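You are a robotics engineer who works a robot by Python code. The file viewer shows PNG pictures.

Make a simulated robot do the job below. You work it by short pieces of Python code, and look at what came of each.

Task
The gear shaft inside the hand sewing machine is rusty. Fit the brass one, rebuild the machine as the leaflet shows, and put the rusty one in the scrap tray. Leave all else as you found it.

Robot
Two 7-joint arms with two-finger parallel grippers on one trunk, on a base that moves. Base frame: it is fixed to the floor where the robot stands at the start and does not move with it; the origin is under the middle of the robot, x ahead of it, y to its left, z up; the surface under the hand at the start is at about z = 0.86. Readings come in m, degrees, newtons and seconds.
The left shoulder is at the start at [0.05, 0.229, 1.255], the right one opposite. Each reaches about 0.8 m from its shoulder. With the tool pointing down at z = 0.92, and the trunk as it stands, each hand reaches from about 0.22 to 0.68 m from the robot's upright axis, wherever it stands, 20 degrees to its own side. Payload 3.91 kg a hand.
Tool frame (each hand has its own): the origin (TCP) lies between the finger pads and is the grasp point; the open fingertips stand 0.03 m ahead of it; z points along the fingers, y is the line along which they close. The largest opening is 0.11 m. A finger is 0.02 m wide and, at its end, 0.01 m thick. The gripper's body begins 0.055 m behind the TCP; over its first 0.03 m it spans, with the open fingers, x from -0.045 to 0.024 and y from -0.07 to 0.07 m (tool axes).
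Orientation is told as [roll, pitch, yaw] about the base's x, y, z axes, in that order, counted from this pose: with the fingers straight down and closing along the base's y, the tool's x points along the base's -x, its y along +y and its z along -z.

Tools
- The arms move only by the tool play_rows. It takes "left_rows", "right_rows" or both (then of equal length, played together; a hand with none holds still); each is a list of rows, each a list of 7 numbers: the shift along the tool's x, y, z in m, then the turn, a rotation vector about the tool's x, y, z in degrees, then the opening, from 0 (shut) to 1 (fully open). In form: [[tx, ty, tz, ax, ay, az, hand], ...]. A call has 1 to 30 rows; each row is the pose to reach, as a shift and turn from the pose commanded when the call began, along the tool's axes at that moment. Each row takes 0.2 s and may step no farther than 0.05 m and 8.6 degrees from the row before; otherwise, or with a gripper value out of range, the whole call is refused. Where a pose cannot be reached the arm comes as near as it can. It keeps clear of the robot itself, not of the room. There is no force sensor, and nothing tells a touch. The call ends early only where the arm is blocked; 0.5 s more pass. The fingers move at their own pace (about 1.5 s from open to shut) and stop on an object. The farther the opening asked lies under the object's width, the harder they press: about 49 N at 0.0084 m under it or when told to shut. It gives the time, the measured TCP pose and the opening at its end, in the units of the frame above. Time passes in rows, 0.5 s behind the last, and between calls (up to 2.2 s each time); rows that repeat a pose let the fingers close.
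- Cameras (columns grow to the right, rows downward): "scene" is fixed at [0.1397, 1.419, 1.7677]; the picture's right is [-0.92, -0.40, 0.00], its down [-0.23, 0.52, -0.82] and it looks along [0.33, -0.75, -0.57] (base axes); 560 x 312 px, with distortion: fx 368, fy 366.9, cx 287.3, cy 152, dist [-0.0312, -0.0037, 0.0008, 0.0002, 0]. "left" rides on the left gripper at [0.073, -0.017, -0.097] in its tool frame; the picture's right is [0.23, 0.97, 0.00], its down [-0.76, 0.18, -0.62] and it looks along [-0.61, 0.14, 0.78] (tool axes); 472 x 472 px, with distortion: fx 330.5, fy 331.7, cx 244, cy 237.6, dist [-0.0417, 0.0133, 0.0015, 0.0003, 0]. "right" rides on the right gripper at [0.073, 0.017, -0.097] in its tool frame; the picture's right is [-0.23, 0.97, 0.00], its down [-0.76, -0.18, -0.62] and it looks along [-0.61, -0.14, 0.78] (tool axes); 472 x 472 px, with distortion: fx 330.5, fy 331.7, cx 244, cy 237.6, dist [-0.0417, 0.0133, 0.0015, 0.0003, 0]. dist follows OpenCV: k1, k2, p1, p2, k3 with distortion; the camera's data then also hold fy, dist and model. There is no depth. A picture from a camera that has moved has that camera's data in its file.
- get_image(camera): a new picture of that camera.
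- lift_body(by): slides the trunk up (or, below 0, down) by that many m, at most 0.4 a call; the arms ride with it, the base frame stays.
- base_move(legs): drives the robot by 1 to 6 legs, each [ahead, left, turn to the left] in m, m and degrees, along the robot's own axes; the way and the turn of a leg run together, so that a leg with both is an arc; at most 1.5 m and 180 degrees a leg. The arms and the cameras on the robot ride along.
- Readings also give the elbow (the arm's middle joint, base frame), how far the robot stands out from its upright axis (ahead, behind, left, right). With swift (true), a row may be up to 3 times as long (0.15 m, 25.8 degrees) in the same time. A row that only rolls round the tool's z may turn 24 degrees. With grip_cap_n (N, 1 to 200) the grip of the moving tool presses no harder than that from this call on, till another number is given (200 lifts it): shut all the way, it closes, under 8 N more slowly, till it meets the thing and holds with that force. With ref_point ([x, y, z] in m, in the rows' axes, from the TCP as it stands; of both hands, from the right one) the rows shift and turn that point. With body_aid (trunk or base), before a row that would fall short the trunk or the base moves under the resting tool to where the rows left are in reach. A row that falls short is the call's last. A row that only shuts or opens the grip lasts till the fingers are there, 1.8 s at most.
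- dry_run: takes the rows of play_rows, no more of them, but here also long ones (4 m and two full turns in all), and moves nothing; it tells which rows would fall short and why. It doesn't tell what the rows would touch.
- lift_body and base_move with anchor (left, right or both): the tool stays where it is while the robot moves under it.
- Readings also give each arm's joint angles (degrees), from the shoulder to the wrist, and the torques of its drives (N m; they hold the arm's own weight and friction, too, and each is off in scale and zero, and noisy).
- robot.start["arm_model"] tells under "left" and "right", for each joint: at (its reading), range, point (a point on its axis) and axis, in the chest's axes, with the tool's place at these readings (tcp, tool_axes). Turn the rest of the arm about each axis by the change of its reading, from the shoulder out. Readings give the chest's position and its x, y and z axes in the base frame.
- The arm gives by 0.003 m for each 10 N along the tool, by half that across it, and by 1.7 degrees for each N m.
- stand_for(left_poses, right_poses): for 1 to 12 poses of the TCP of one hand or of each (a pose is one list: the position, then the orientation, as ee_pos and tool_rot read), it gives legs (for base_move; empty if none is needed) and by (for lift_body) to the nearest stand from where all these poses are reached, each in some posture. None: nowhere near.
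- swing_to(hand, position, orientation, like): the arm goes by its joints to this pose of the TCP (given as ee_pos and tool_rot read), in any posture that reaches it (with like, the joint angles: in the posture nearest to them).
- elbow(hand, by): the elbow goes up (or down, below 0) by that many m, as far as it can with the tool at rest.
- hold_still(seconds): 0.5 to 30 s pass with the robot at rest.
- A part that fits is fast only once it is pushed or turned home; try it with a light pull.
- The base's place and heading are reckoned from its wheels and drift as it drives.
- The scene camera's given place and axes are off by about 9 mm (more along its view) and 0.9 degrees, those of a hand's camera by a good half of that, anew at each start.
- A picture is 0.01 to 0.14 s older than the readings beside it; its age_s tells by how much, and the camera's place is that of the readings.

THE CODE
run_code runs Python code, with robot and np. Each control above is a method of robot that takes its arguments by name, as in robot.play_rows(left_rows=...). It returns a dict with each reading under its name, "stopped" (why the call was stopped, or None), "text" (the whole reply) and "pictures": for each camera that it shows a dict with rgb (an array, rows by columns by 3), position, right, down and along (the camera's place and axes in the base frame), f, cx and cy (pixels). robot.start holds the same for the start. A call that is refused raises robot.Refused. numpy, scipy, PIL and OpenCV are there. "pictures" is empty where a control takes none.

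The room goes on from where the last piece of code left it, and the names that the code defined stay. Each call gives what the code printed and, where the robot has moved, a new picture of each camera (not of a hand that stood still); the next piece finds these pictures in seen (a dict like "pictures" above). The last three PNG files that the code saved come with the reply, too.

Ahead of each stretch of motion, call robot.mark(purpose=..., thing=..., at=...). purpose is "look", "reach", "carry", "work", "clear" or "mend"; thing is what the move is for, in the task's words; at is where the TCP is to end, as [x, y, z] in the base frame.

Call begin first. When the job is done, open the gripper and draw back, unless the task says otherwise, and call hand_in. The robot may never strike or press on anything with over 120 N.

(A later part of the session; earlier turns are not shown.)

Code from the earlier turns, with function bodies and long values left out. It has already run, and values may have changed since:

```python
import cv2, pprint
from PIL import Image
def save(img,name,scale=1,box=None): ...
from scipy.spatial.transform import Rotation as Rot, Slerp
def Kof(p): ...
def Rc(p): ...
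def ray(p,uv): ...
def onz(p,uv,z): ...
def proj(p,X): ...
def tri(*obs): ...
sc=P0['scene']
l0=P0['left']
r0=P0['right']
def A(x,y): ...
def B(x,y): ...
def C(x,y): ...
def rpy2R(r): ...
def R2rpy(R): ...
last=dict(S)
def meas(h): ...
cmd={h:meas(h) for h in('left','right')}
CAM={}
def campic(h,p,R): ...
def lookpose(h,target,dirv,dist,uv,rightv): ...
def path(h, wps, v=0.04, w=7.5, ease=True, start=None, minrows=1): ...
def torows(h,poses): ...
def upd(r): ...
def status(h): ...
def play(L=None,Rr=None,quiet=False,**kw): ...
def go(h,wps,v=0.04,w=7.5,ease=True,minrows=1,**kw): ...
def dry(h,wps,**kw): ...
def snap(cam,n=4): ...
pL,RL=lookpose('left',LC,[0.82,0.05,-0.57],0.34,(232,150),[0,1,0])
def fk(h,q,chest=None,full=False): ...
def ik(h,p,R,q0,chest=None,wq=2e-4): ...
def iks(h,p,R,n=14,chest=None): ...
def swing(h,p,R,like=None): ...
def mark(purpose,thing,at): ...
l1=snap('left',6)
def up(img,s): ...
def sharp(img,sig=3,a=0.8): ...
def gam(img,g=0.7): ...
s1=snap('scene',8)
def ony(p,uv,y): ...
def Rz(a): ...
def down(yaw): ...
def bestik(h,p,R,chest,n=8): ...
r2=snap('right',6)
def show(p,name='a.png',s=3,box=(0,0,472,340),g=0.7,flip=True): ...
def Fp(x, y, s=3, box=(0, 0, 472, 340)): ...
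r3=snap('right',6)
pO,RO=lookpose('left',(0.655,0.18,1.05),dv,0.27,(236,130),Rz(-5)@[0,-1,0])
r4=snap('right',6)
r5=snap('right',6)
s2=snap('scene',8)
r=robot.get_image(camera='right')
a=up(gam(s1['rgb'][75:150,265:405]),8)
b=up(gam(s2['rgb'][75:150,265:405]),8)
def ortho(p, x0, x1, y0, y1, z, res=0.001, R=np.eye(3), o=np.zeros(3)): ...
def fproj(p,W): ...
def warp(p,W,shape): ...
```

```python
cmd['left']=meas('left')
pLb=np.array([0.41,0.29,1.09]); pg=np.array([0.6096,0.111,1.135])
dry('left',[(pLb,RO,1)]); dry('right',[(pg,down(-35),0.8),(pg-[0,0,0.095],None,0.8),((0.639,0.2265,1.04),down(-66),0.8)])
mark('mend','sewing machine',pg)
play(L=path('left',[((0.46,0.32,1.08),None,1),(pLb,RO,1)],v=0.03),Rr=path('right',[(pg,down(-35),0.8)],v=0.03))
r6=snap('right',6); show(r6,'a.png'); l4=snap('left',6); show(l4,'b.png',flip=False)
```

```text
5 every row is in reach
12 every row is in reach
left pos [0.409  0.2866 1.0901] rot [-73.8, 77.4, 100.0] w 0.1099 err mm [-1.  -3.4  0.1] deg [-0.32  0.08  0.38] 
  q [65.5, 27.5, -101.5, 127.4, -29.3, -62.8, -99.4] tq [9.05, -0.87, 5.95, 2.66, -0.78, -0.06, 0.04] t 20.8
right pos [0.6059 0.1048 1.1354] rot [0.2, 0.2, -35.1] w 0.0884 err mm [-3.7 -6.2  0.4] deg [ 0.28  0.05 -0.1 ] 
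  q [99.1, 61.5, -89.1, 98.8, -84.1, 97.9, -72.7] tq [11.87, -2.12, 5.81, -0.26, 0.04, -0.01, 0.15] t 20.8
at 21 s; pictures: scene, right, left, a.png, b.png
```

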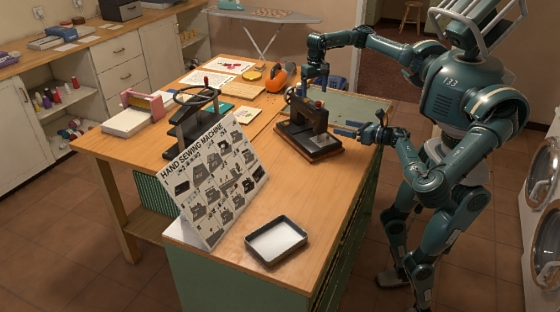

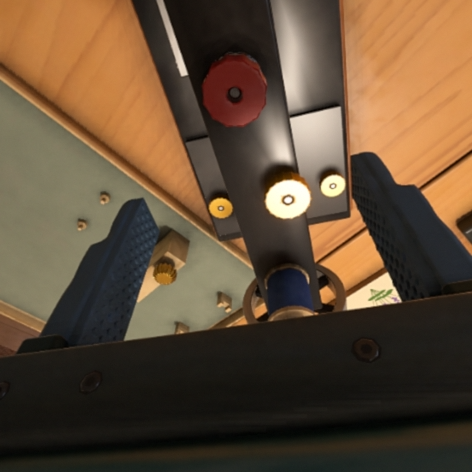

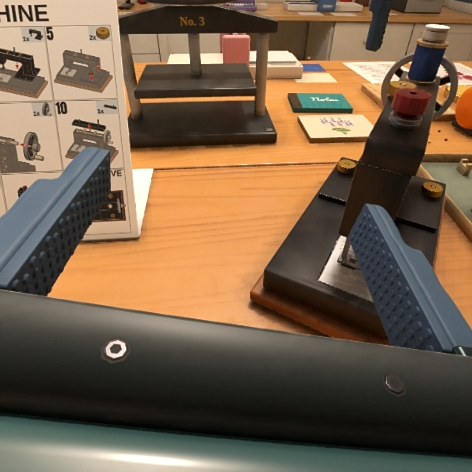

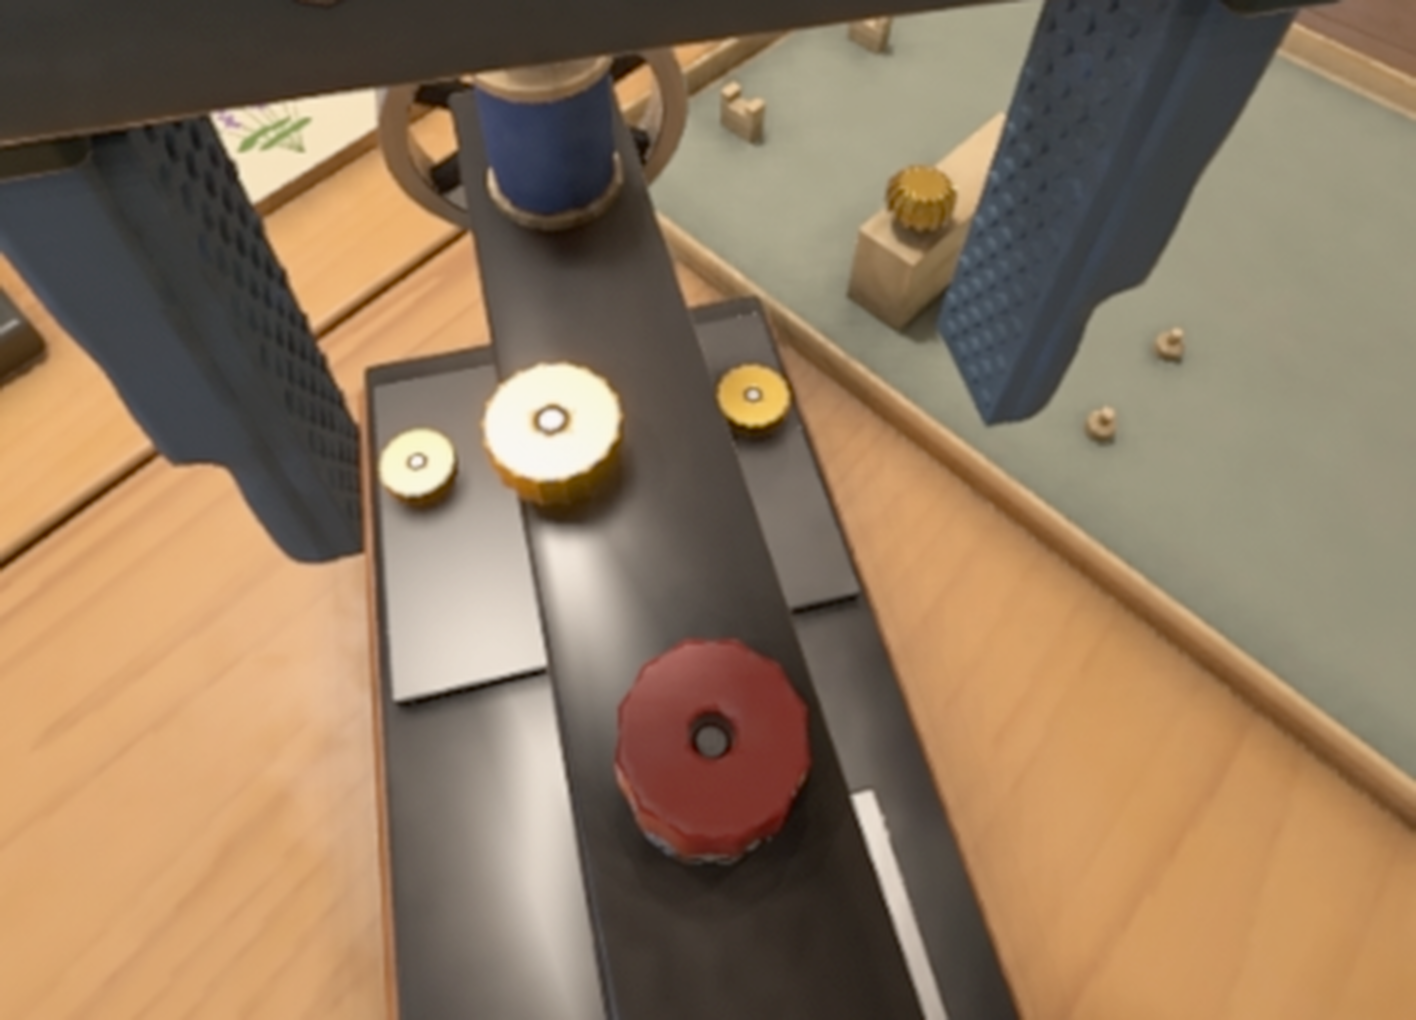

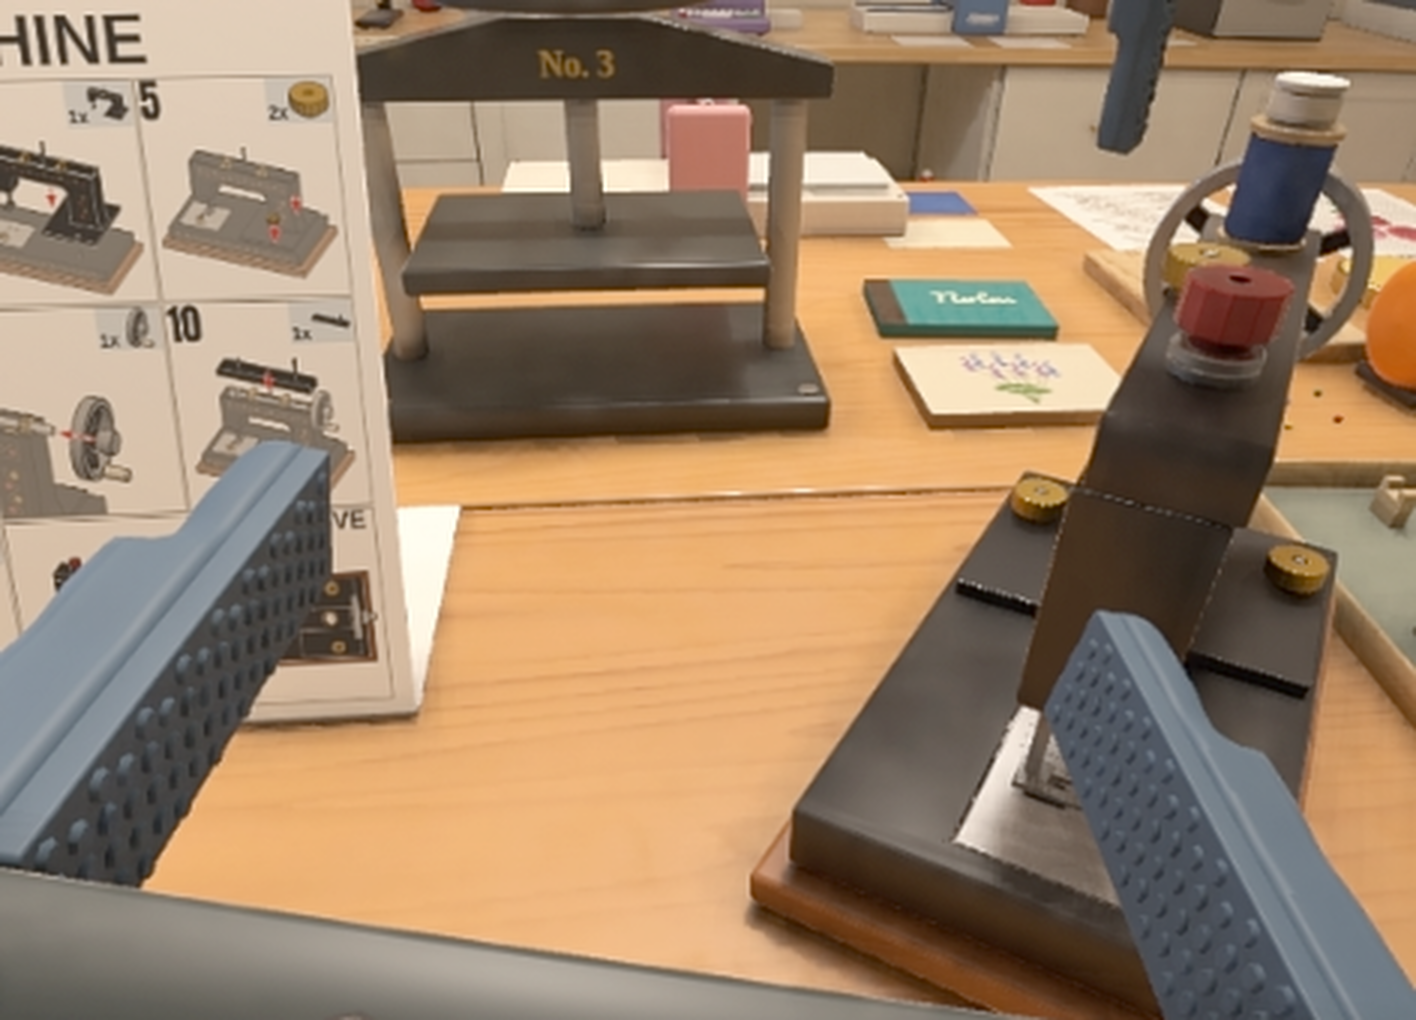

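```python
for h in cmd: cmd[h]=meas(h)
nut=onz(r6,Fp(552,419),1.075); red=onz(r6,Fp(712,735),1.0874); n1=onz(r6,Fp(417,461),.9314); n2=onz(r6,Fp(752,395),.9314)
print(nut,red,n1,n2,np.degrees(np.arctan2(*(n1-n2)[[1,0]]))-90)
print(tri((r6,Fp(552,419)),(r5,Fp(879,190))), tri((r6,Fp(712,735)),(l4,((1238+.5)/3-.5,(279+.5)/3-.5))))
yw=-34.9; u=Rz(yw)@[1,0,0]; f=Rz(yw)@[0,1,0]
pg=(nut-0.0115*f-0.03*u); pg[2]=1.04; print(pg)
mark('mend','sewing machine',pg)
go('right',[((pg[0],pg[1],1.11),down(yw),0.7),(pg,None,0.6)],v=0.025)
def close(h,g=0.,cap=None):
    kw={} if cap is None else dict(grip_cap_n=cap)
    ps=[(cmd[h][0],cmd[h][1],g)]
    return play(L=ps,**kw) if h=='left' else play(Rr=ps,**kw)
close('right',0)
```

```text
[0.6412 0.1049 1.075 ] [0.5801 0.1302 1.0874] [0.7395 0.0966 0.9314] [ 0.6703 -0.0018  0.9314] -35.10744313469563
(array([0.6408, 0.1051, 1.0757]), array([0., 0.])) (array([0.5813, 0.129 , 1.0806]), array([0.0003, 0.0003]))
[0.61   0.1126 1.04  ]
right pos [0.612  0.1147 1.0414] rot [0.0, 0.1, -35.1] w 0.0662 err mm [2.  2.1 1.4] deg [ 0.06  0.08 -0.2 ] 
  q [90.8, 60.0, -95.0, 97.9, -90.1, 85.8, -72.6] tq [12.86, -0.03, 6.1, 0.65, 0.01, 0.02, 0.14] t 22.6
right pos [0.6089 0.1109 1.0417] rot [0.1, -0.1, -34.6] w 0.0439 err mm [-1.1 -1.7  1.7] deg [ 0.03 -0.14  0.3 ] 
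  q [90.7, 60.8, -95.0, 99.0, -90.4, 85.6, -72.7] tq [13.83, -2.58, 7.6, -1.17, -0.79, -1.73, 0.42] t 23.9
at 24 s; pictures: scene, right
```

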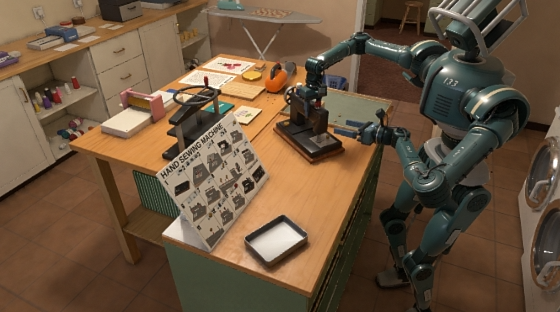

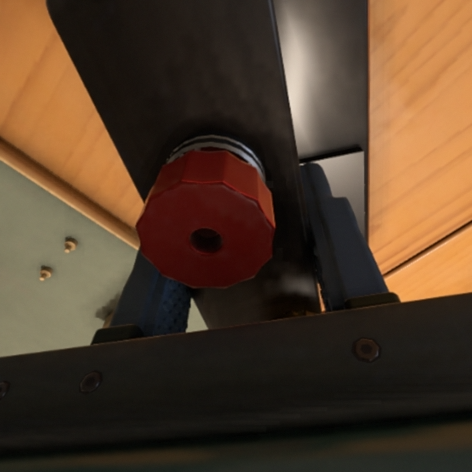

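```python
pa=cmd['right'][0].copy(); pb=np.array([0.639,0.2265,pa[2]]); ya,yb=-34.9,-66.2
Rr_=Rz(yb-ya)[:2,:2]; cc=np.linalg.solve(np.eye(2)-Rr_,pb[:2]-Rr_@pa[:2]); print(cc)
def arcp(t,dz=0.004):
    return (np.r_[cc+Rz((yb-ya)*t)[:2,:2]@(pa[:2]-cc),pa[2]+dz],down(ya+(yb-ya)*t),0.)
mark('mend','sewing machine',pb)
play(Rr=[arcp(t) for t in (0,0.03,0.07,0.12,0.17,0.22,0.27,0.31,0.33)])
```

```text
[0.8278 0.1177]
right pos [0.6147 0.1373 1.0413] rot [-0.7, -0.3, -42.9] w 0.0443 err mm [  2.1 -14.4  -2.7] deg [-0.71  0.27  2.33] 
  q [90.3, 54.8, -94.4, 93.9, -90.0, 86.9, -63.5] tq [17.23, -11.89, 12.73, 0.61, 0.77, -6.36, 1.65] t 26.3
at 26 s; pictures: scene, right, left
```

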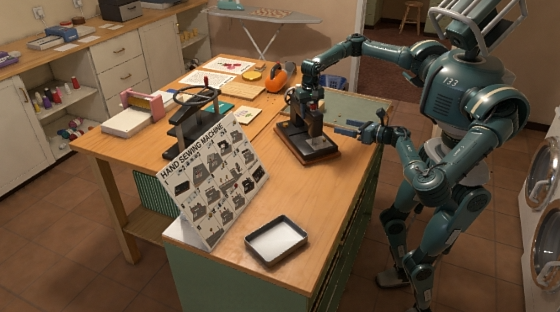

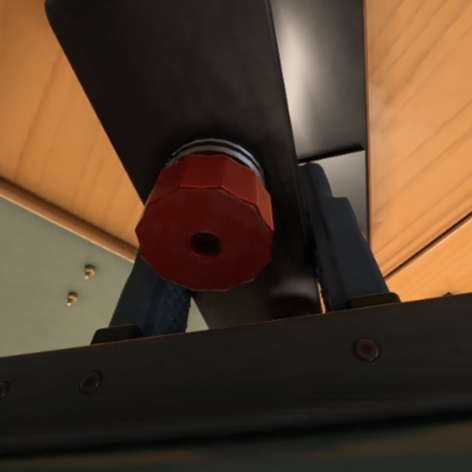

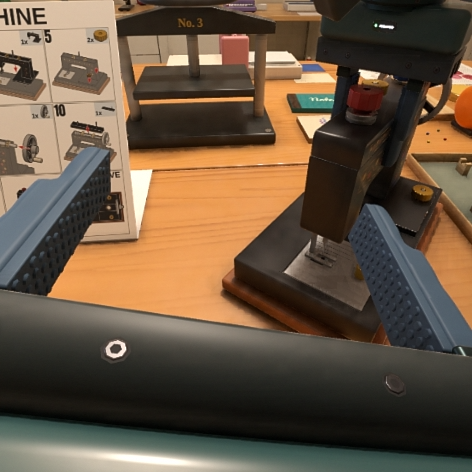

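```python
ts=list(np.linspace(0.33,1.06,16)[1:]); ts=[0.35]+ts+[1.075]
play(Rr=[arcp(t,0.006) for t in ts]); print(last['chest position'],last['robot x, y, heading'])
r7=snap('right',4)
```

```text
right pos [0.6448 0.2235 1.042 ] rot [-0.1, -0.9, -67.4] w 0.0441 err mm [  1.2 -10.6  -4. ] deg [-0.87 -0.24  1.15] 
  q [89.5, 37.8, -93.4, 73.6, -89.9, 87.2, -42.2] tq [21.63, -8.67, 11.67, 0.21, 0.82, -4.27, 0.71] t 29.9
[0.0437, 0.1107, 1.2525] [0.0497, 0.1119, 34.6]
at 30 s; pictures: scene, right
```

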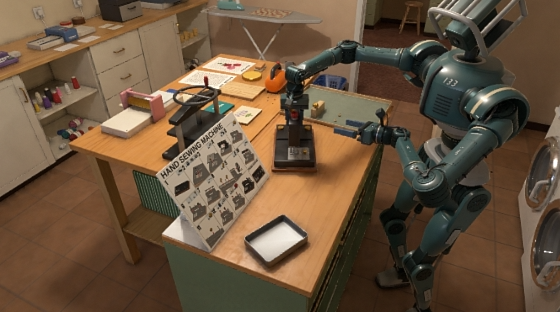

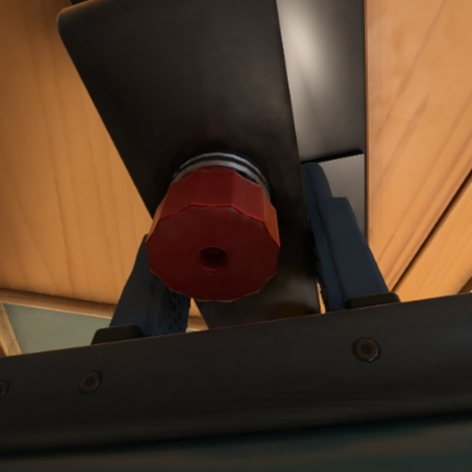

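```python
pm,Rm=meas('right'); pr=np.array([pm[0],pm[1]+0.001,1.041])
mark('clear','sewing machine',pr+[0,0,0.1])
play(Rr=[((cmd['right'][0]+pr)/2,down(-68),0),(pr,down(-67.2),0)],quiet=True)
close('right',0.6)
mark('mend','parts mat',(0.54,-0.075,1.0))
go('right',[((pr[0],pr[1],1.125),None,0.6),((0.62,0.19,1.145),down(-60),0.6),((0.56,0.03,1.10),down(-20),0.6),((0.54,-0.075,1.0),down(0),0.6)])
r8=snap('right',6); show(r8,'a.png'); l5=snap('left',6); show(l5,'b.png',flip=False)
s3=snap('scene',8)
Image.fromarray(np.vstack([up(gam(sc['rgb'][75:185,255:405]),7),up(gam(s3['rgb'][75:185,255:405]),7)])).save('c.png')
```

```text
right pos [0.6484 0.2269 1.0402] rot [-0.2, 0.2, -67.4] w 0.0658 err mm [ 3.6  2.4 -0.8] deg [ 0.11  0.26 -0.2 ] 
  q [89.2, 37.9, -93.0, 72.9, -89.4, 86.5, -43.1] tq [15.41, 0.39, 5.8, 0.48, 0.09, -0.07, 0.07] t 31.5
right pos [ 0.5403 -0.0766  0.9998] rot [-0.1, -0.2, 0.0] w 0.0658 err mm [ 0.3 -1.6 -0.2] deg [-0.1 -0.2 -0. ] 
  q [82.1, 97.8, -95.5, 121.4, -96.3, 78.1, -121.3] tq [5.06, 1.09, 5.05, 1.01, -0.05, -0.02, 0.18] t 34.6
at 35 s; pictures: scene, right, a.png, b.png, c.png
```

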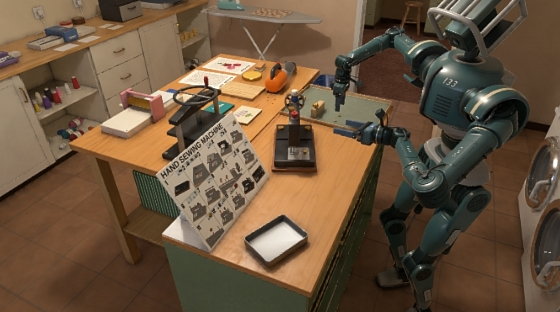

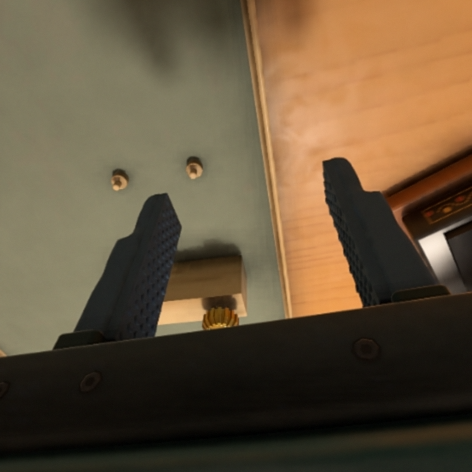

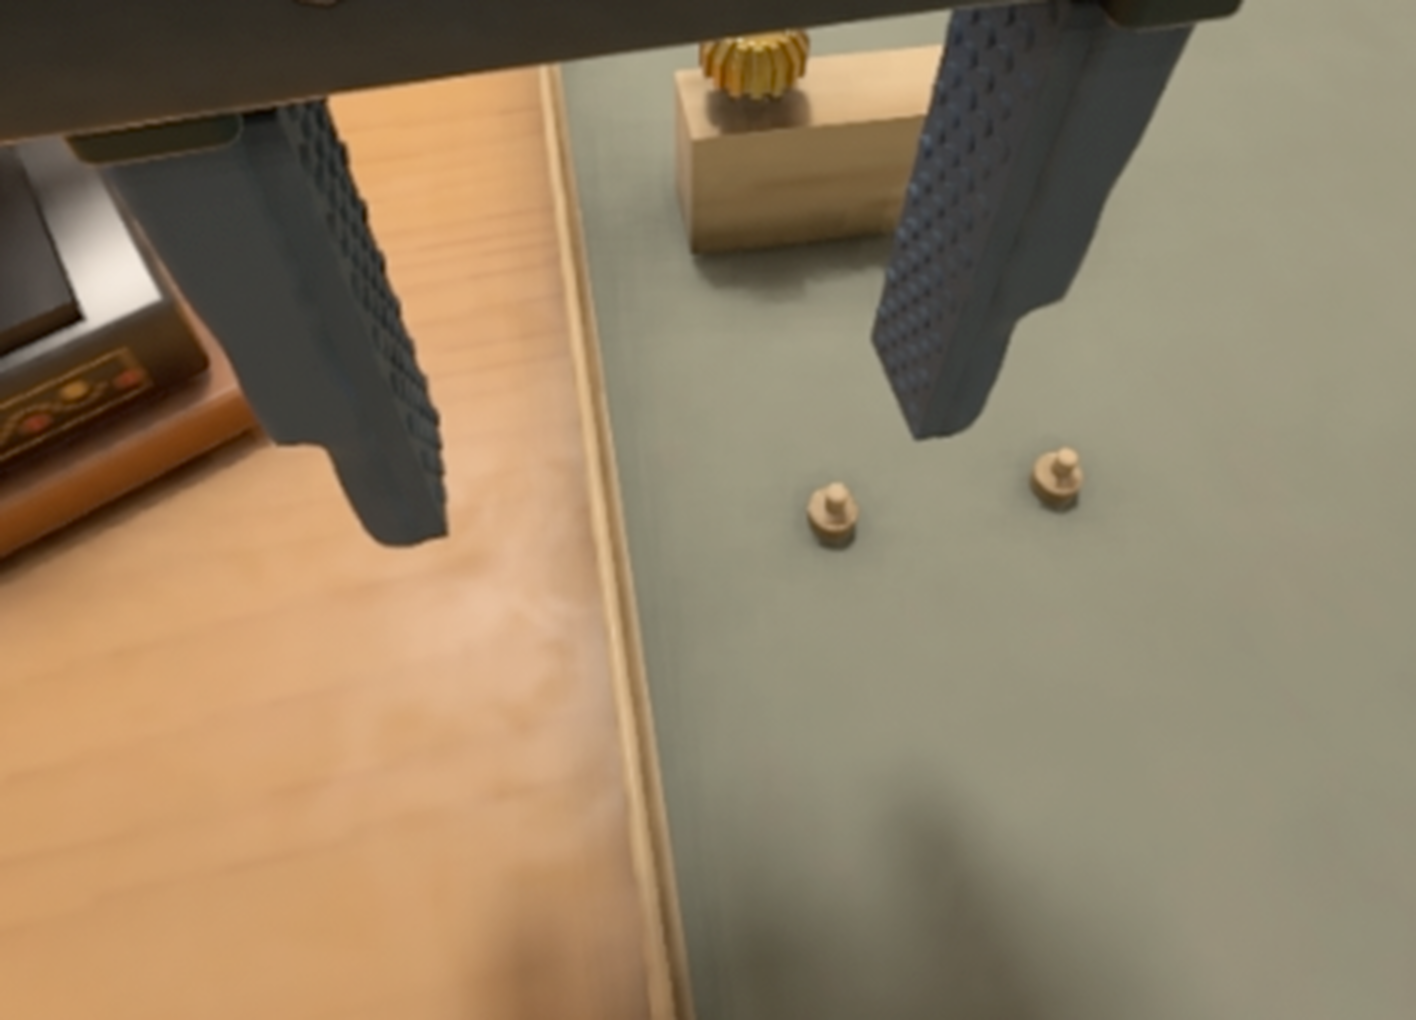

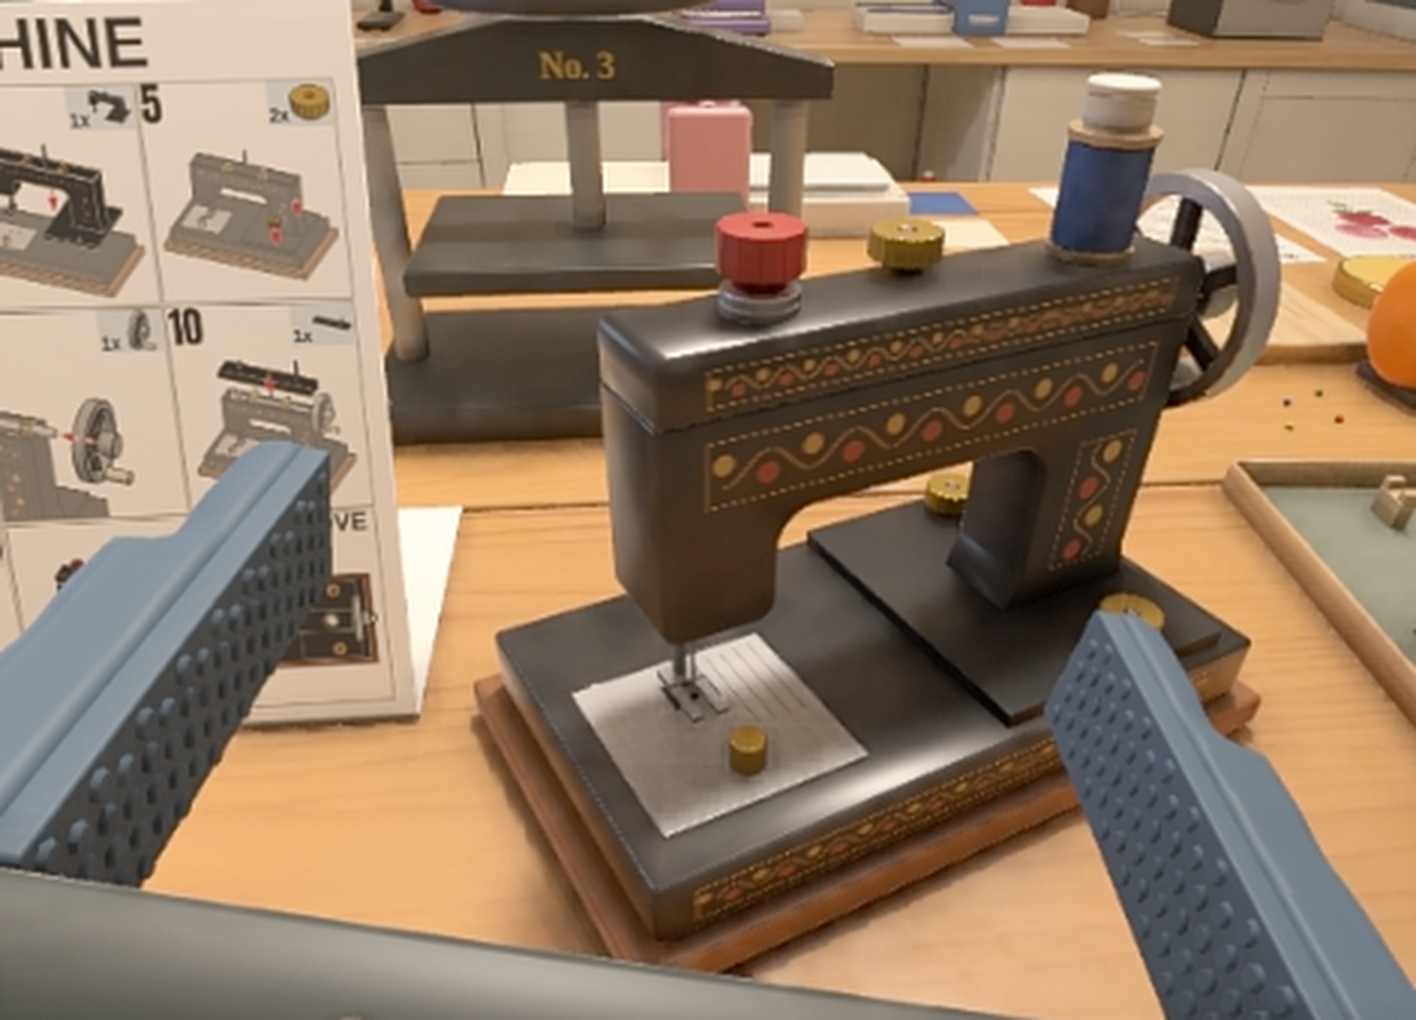

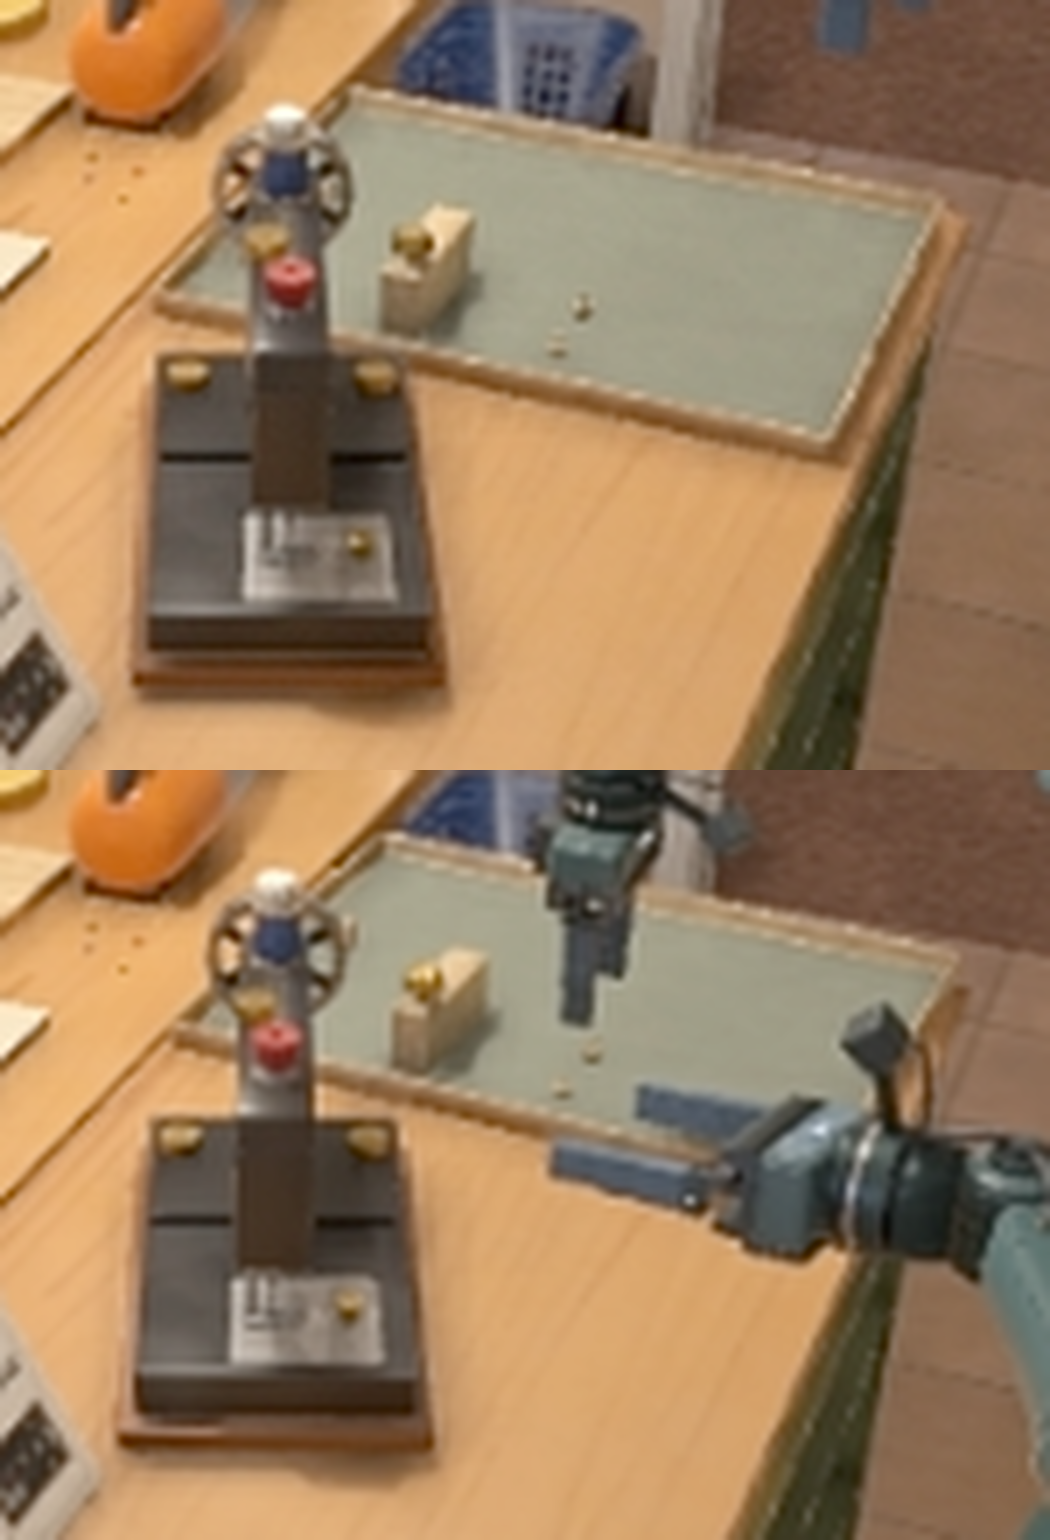

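```python
def Np(x,y,s=3,box=(0,0,472,340)): return (box[0]+(x+.5)/s-.5,box[1]+(y+.5)/s-.5)
print('peg1 tip',tri((r8,Fp(838,492)),(r6,Fp(1106,411))),'peg2',tri((r8,Fp(1067,457)),(r6,Fp(1177,333))))
print('block corner foot',tri((r8,Fp(692,252)),(r6,Fp(899,331))),'top',tri((r8,Fp(692,140)),(r6,Fp(915,266))))
print('matcorner top',tri((l5,Np(1229,464)),(r5,Fp(511,121))))
for z in (.87,.875,.88):
    print(z,[onz(r8,Fp(*uv),z) for uv in [(548,70),(600,520),(662,1015)]],[onz(r6,Fp(*uv),z) for uv in [(900,400),(1400,775)]])
```

```text
peg1 tip (array([ 0.5724, -0.121 ,  0.8817]), array([0.0003, 0.0003])) peg2 (array([ 0.5677, -0.179 ,  0.8826]), array([0., 0.]))
block corner foot (array([ 0.665 , -0.1066,  0.8704]), array([0.0003, 0.0003])) top (array([ 0.666 , -0.1066,  0.9149]), array([0., 0.]))
matcorner top (array([ 0.8646, -0.0923,  0.8719]), array([0.0072, 0.0072]))
0.87 [array([ 0.7629, -0.0766,  0.87  ]), array([ 0.5839, -0.0637,  0.87  ]), array([ 0.4802, -0.0568,  0.87  ])] [array([ 0.6435, -0.0758,  0.87  ]), array([ 0.4257, -0.0632,  0.87  ])]
0.875 [array([ 0.7564, -0.0762,  0.875 ]), array([ 0.5813, -0.0636,  0.875 ]), array([ 0.48  , -0.0568,  0.875 ])] [array([ 0.6423, -0.0725,  0.875 ]), array([ 0.4275, -0.0601,  0.875 ])]
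0.88 [array([ 0.75  , -0.0758,  0.88  ]), array([ 0.5788, -0.0634,  0.88  ]), array([ 0.4797, -0.0568,  0.88  ])] [array([ 0.6411, -0.0693,  0.88  ]), array([ 0.4293, -0.057 ,  0.88  ])]
at 35 s; pictures: none, as the robot has not moved
```

```python
mark('mend','parts mat',(0.555,-0.062,0.903))
go('right',[((0.555,-0.062,0.935),down(-4),0.3),((0.555,-0.062,0.903),None,0.25)],v=0.02)
close('right',0)
if 0.001<last['right_gripper_width']<0.012:
    mark('mend','parts mat',(0.551,-0.019,0.903))
    go('right',[((0.551,-0.019,0.9035),down(0),0)],v=0.01)
r9=snap('right',4); show(r9,'a.png')
s4=snap('scene',8)
Image.fromarray(np.vstack([up(gam(sc['rgb'][75:185,255:405]),7),up(gam(s4['rgb'][75:185,255:405]),7)])).save('c.png')
```

```text
right pos [ 0.5548 -0.0582  0.9025] rot [-0.3, 0.2, -4.1] w 0.0275 err mm [-0.2  3.8 -0.5] deg [-0.29  0.22 -0.1 ] 
  q [72.0, 86.3, -103.3, 110.7, -103.4, 61.7, -113.5] tq [7.35, 3.33, 4.93, 1.61, 0.01, 0.1, 0.11] t 36.6
right pos [ 0.5557 -0.0617  0.9026] rot [0.0, -0.2, -3.9] w 0.0036 err mm [ 0.7  0.3 -0.4] deg [-0.01 -0.2   0.1 ] 
  q [71.9, 86.7, -103.3, 111.0, -103.8, 61.2, -113.5] tq [7.23, 2.37, 5.24, 1.42, 0.08, -0.27, 0.19] t 37.4
right pos [ 0.5532 -0.0153  0.9035] rot [0.1, -0.4, -0.7] w 0.0036 err mm [2.2 3.7 0. ] deg [ 0.1 -0.4 -0.7] 
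  q [73.9, 80.0, -104.6, 111.4, -105.3, 62.8, -109.3] tq [9.56, 2.84, 6.09, 1.84, -0.15, -0.05, -0.32] t 39.6
at 40 s; pictures: scene, right, a.png, c.png
```

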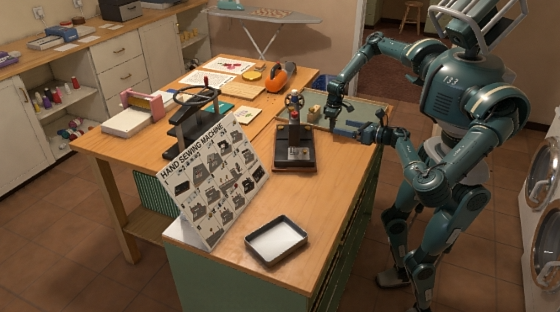

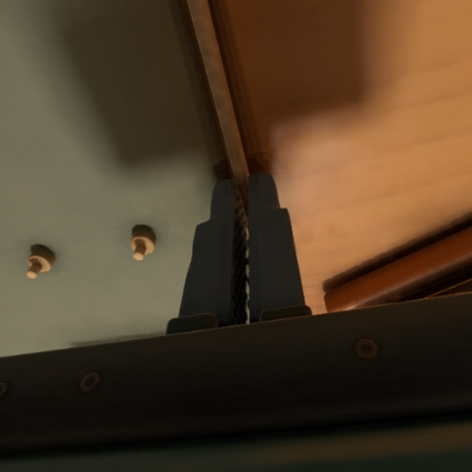

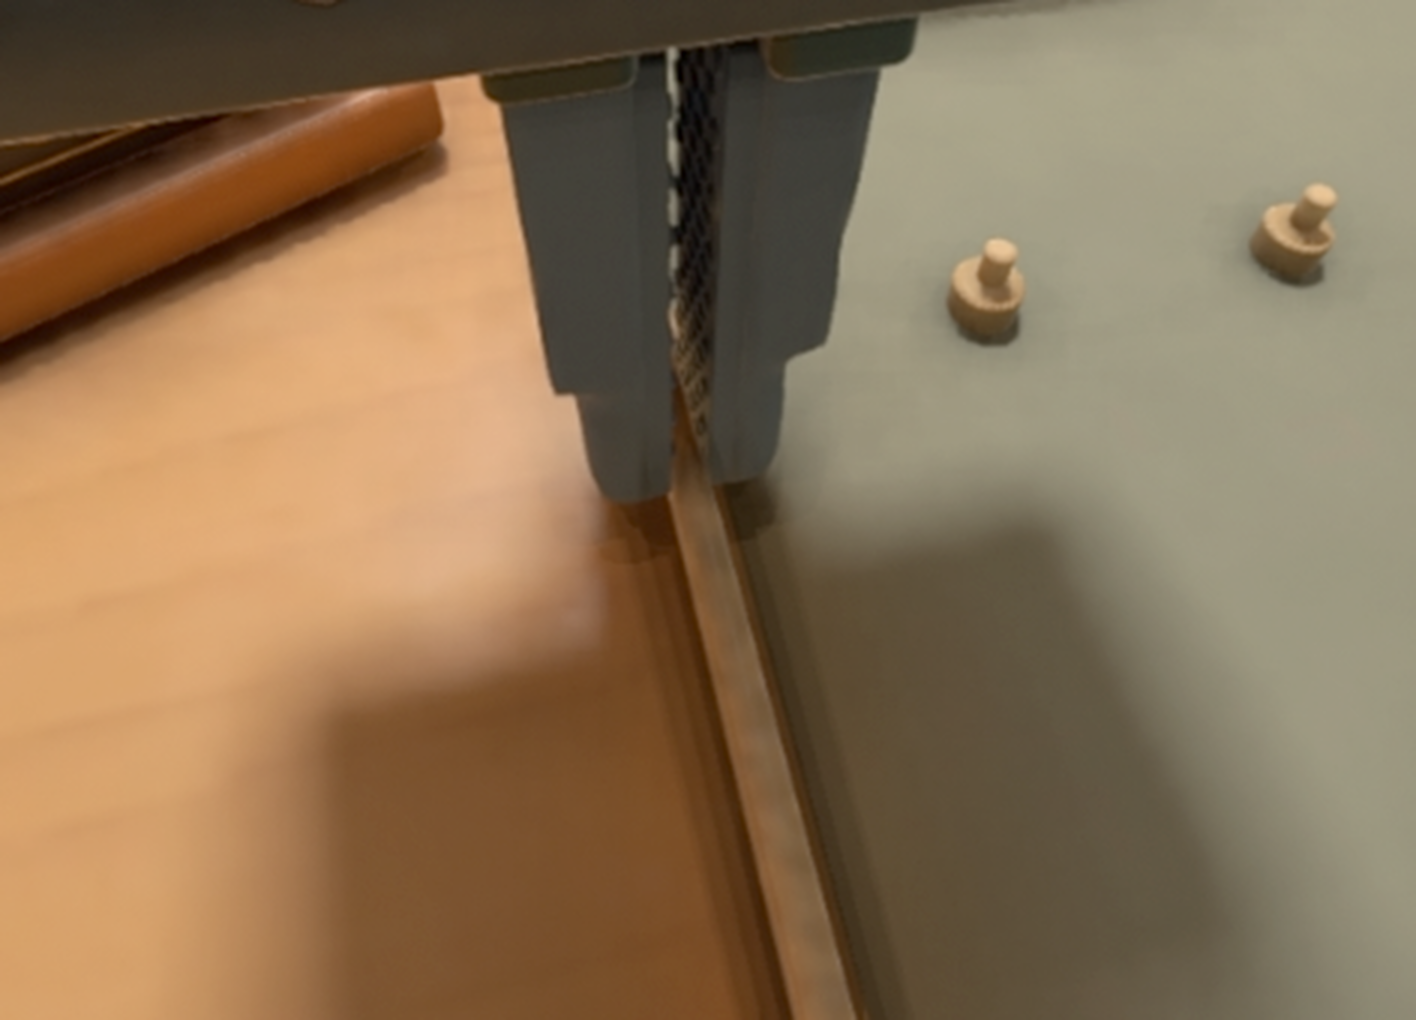

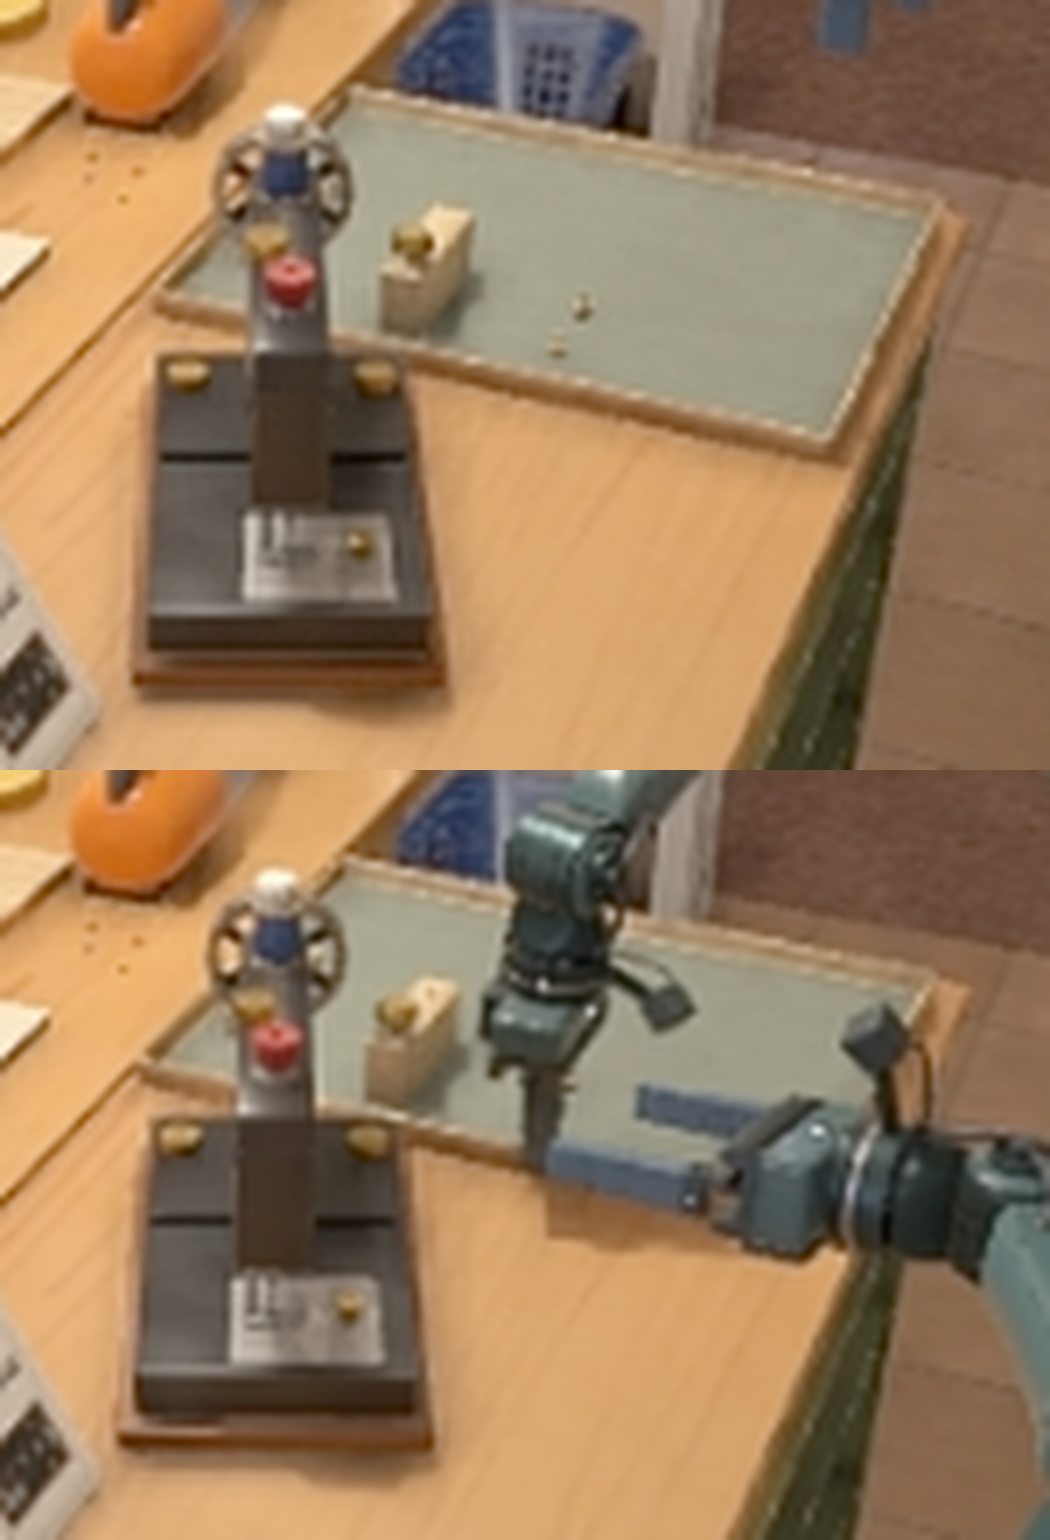

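```python
print(robot.get_image(camera='right').keys())
r9b=snap('right',4)
mark('clear','parts mat',(0.553,-0.015,0.95))
close('right',0.2)
mark('reach','thumb nut',(0.668,0.20,1.165))
go('right',[((0.552,-0.018,0.95),down(0),0.3),((0.56,0.03,1.10),down(-25),0.45),((0.61,0.13,1.17),down(-80),0.5),((0.675,0.20,1.17),down(-150),0.5)],w=8.3)
```

```text
dict_keys(['stopped', 'text', 'taken', 'pictures'])
right pos [ 0.5531 -0.0157  0.9039] rot [-0.2, 0.1, -0.1] w 0.0216 err mm [2.1 3.3 0.4] deg [-0.2  0.1 -0.1] 
  q [73.9, 79.9, -104.5, 111.1, -104.6, 63.2, -110.3] tq [7.52, 3.06, 4.69, 1.7, -0.06, -0.05, 0.18] t 41.0
right pos [0.6773 0.201  1.1705] rot [-0.2, 0.0, -150.1] w 0.0556 err mm [2.3 1.  0.5] deg [ 0.17  0.1  -0.1 ] 
  q [100.2, 38.1, -88.9, 64.9, -85.6, 100.0, 31.9] tq [16.22, -1.42, 5.13, -0.31, 0.09, 0.09, 0.08] t 45.9
at 46 s; pictures: scene, right
```

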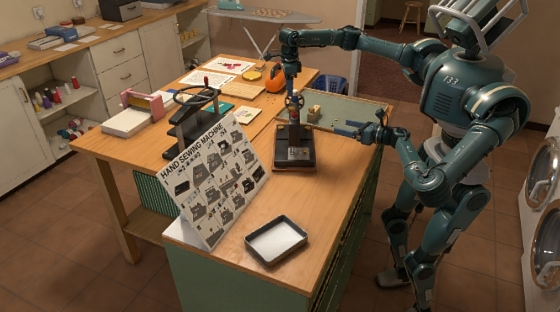

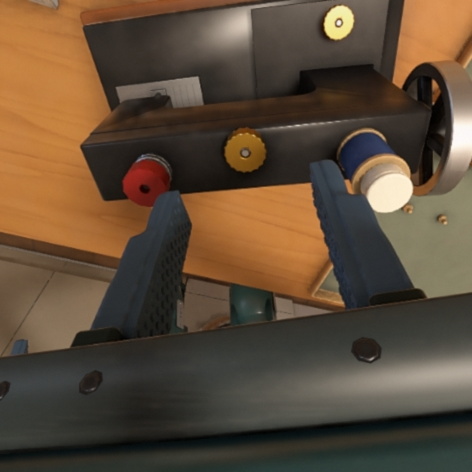

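```python
r10=snap('right',6); l6=snap('left',6)
for nm,pic,pos,rot in [('r3',r3,[0.5835,0.1642,1.18],[0.1,-0.3,17.9]),('r4',r4,[0.6543,0.2217,1.1631],[-0.3,-0.1,-59.9]),('r6',r6,[0.6059,0.1048,1.1354],[0.2,0.2,-35.1]),('r8',r8,[0.5403,-0.0766,0.9998],[-0.1,-0.2,0]),('r9',r9,[0.5532,-0.0153,0.9035],[0.1,-0.4,-0.7]),('r10',r10,last['right_ee_pos'],last['right_tool_rot']),('seen',seen['right'],last['right_ee_pos'],last['right_tool_rot'])]:
    R=rpy2R(rot); print(nm,R.T@(pic['position']-pos),np.degrees(Rot.from_matrix(R.T@Rc(pic)@CAM['right'][1].T).as_rotvec()))
for i in range(3):
    p=robot.get_image(camera='right')['pictures']['right']; print(p['position'],p['along'],p['age_s'])
print(r9['position'],r9b['position'])
show(r10,'a.png')
```

```text
r3 [ 0.0719  0.0168 -0.0992] [ 0.1005  0.2062 -0.326 ]
r4 [ 0.0731  0.0182 -0.0993] [-0.2285  0.0287 -0.2812]
r6 [ 0.0724  0.0189 -0.0976] [-0.0069  0.092  -0.3545]
r8 [ 0.0707  0.0184 -0.097 ] [-0.1014  0.074  -0.3077]
r9 [ 0.0733  0.0152 -0.0979] [-0.0609  0.0918 -0.3551]
r10 [ 0.0743  0.0177 -0.0966] [-0.0525 -0.034  -0.2537]
seen [ 0.0743  0.0177 -0.0966] [-0.0525 -0.034  -0.2537]
[0.7507 0.2224 1.267 ] [-0.5989 -0.1775 -0.781 ] 0.019
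[0.7507 0.2224 1.267 ] [-0.5989 -0.1775 -0.781 ] 0.019
[0.7507 0.2224 1.267 ] [-0.5989 -0.1775 -0.781 ] 0.019
[0.4794 0.0006 1.0009] [0.4794 0.0006 1.0009]
at 46 s; pictures: a.png
```

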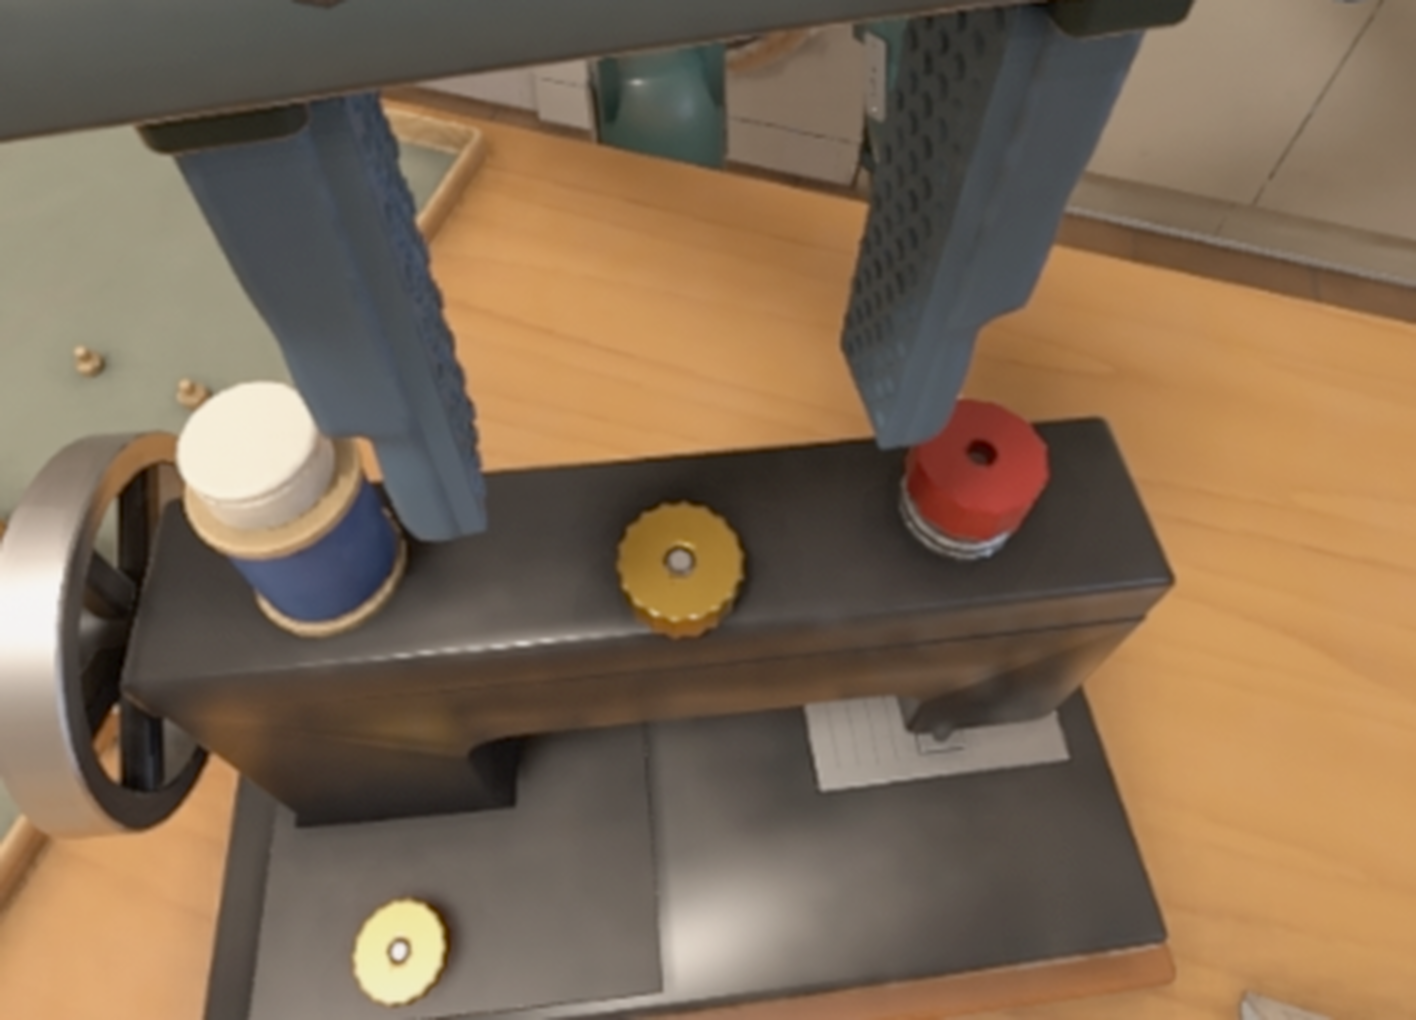

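```python
def nomcam(sg):
    az=np.radians(13.08)*sg; t=np.radians(38.53)
    rad=np.array([np.cos(az),np.sin(az),0]); rt=np.array([-np.sin(az),np.cos(az),0]); al=-rad*np.sin(t)+np.array([0,0,np.cos(t)])
    return np.array([0.073,0.017*sg,-0.097]),np.array([rt,np.cross(al,rt),al]).T
NOM={'right':nomcam(1),'left':nomcam(-1)}
def toolof(h,pic):
    if 'tool' in pic: return pic['tool']
    R=Rc(pic)@NOM[h][1].T; return np.array(pic['position'])-R@NOM[h][0],R
for nm,h,pic,c in [('r0','right',r0,None),('r3','right',r3,(0.585,0.165,1.18)),('r4','right',r4,(0.655,0.222,1.165)),('r5','right',r5,(0.655,0.222,1.165)),('r6','right',r6,(0.6096,0.111,1.135)),('r8','right',r8,(0.54,-0.075,1.0)),('r9','right',r9,(0.551,-0.019,0.9035)),('r10','right',r10,(0.675,0.2,1.17)),('l0','left',l0,None),('l1','left',l1,pL),('l4','left',l4,pLb),('l5','left',l5,pLb),('l6','left',l6,pLb)]:
    p,R=toolof(h,pic); print(nm,p,R2rpy(R),None if c is None else np.round((p-c)*1e3,1))
print(fk('right',last['right_joint angles'])[0],last['chest position'],last['chest axes'])
```

```text
r0 [ 0.3471 -0.0652  1.2218] [ 0.1391 -0.0435 -0.3277] None
r3 [0.5844 0.164  1.1821] [-0.0621 -0.1387 17.8986] [-0.6 -1.   2.1]
r4 [0.6554 0.2225 1.1654] [ -0.1325  -0.1154 -59.9464] [0.4 0.5 0.4]
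r5 [0.657  0.2286 1.1637] [ -0.3199  -0.4286 -59.4518] [ 2.   6.6 -1.3]
r6 [0.6074 0.106  1.1359] [  0.1458   0.2473 -35.0729] [-2.2 -5.   0.9]
r8 [ 0.5426 -0.0751  0.9997] [-0.0597 -0.1704 -0.0199] [ 2.6 -0.1 -0.3]
r9 [ 0.5528 -0.0171  0.9043] [ 0.0995 -0.3527 -0.6724] [1.8 1.9 0.8]
r10 [0.6786 0.2011 1.1702] [  -0.2084   -0.0787 -150.1736] [3.6 1.1 0.2]
l0 [0.3216 0.3047 1.3464] [ 0.0477  0.0159 -0.0086] None
l1 [0.5799 0.6019 1.1375] [ 10.9489 -29.8066 -12.7937] [-0.2 -1.1 -2.2]
l4 [0.408  0.2871 1.0888] [-73.4284  77.4401 100.4464] [-2.  -2.9 -1.2]
l5 [0.4074 0.2882 1.0891] [-73.7864  77.3361 100.1082] [-2.6 -1.8 -0.9]
l6 [0.4074 0.2879 1.0889] [-73.7384  77.3283 100.143 ] [-2.6 -2.1 -1.1]
[0.6785 0.2015 1.1691] [0.0436, 0.1125, 1.2594] [[0.8241, 0.5665, 0.0001], [-0.5665, 0.8241, 0.0002], [0.0, -0.0002, 1.0]]
at 46 s; pictures: none, as the robot has not moved
```

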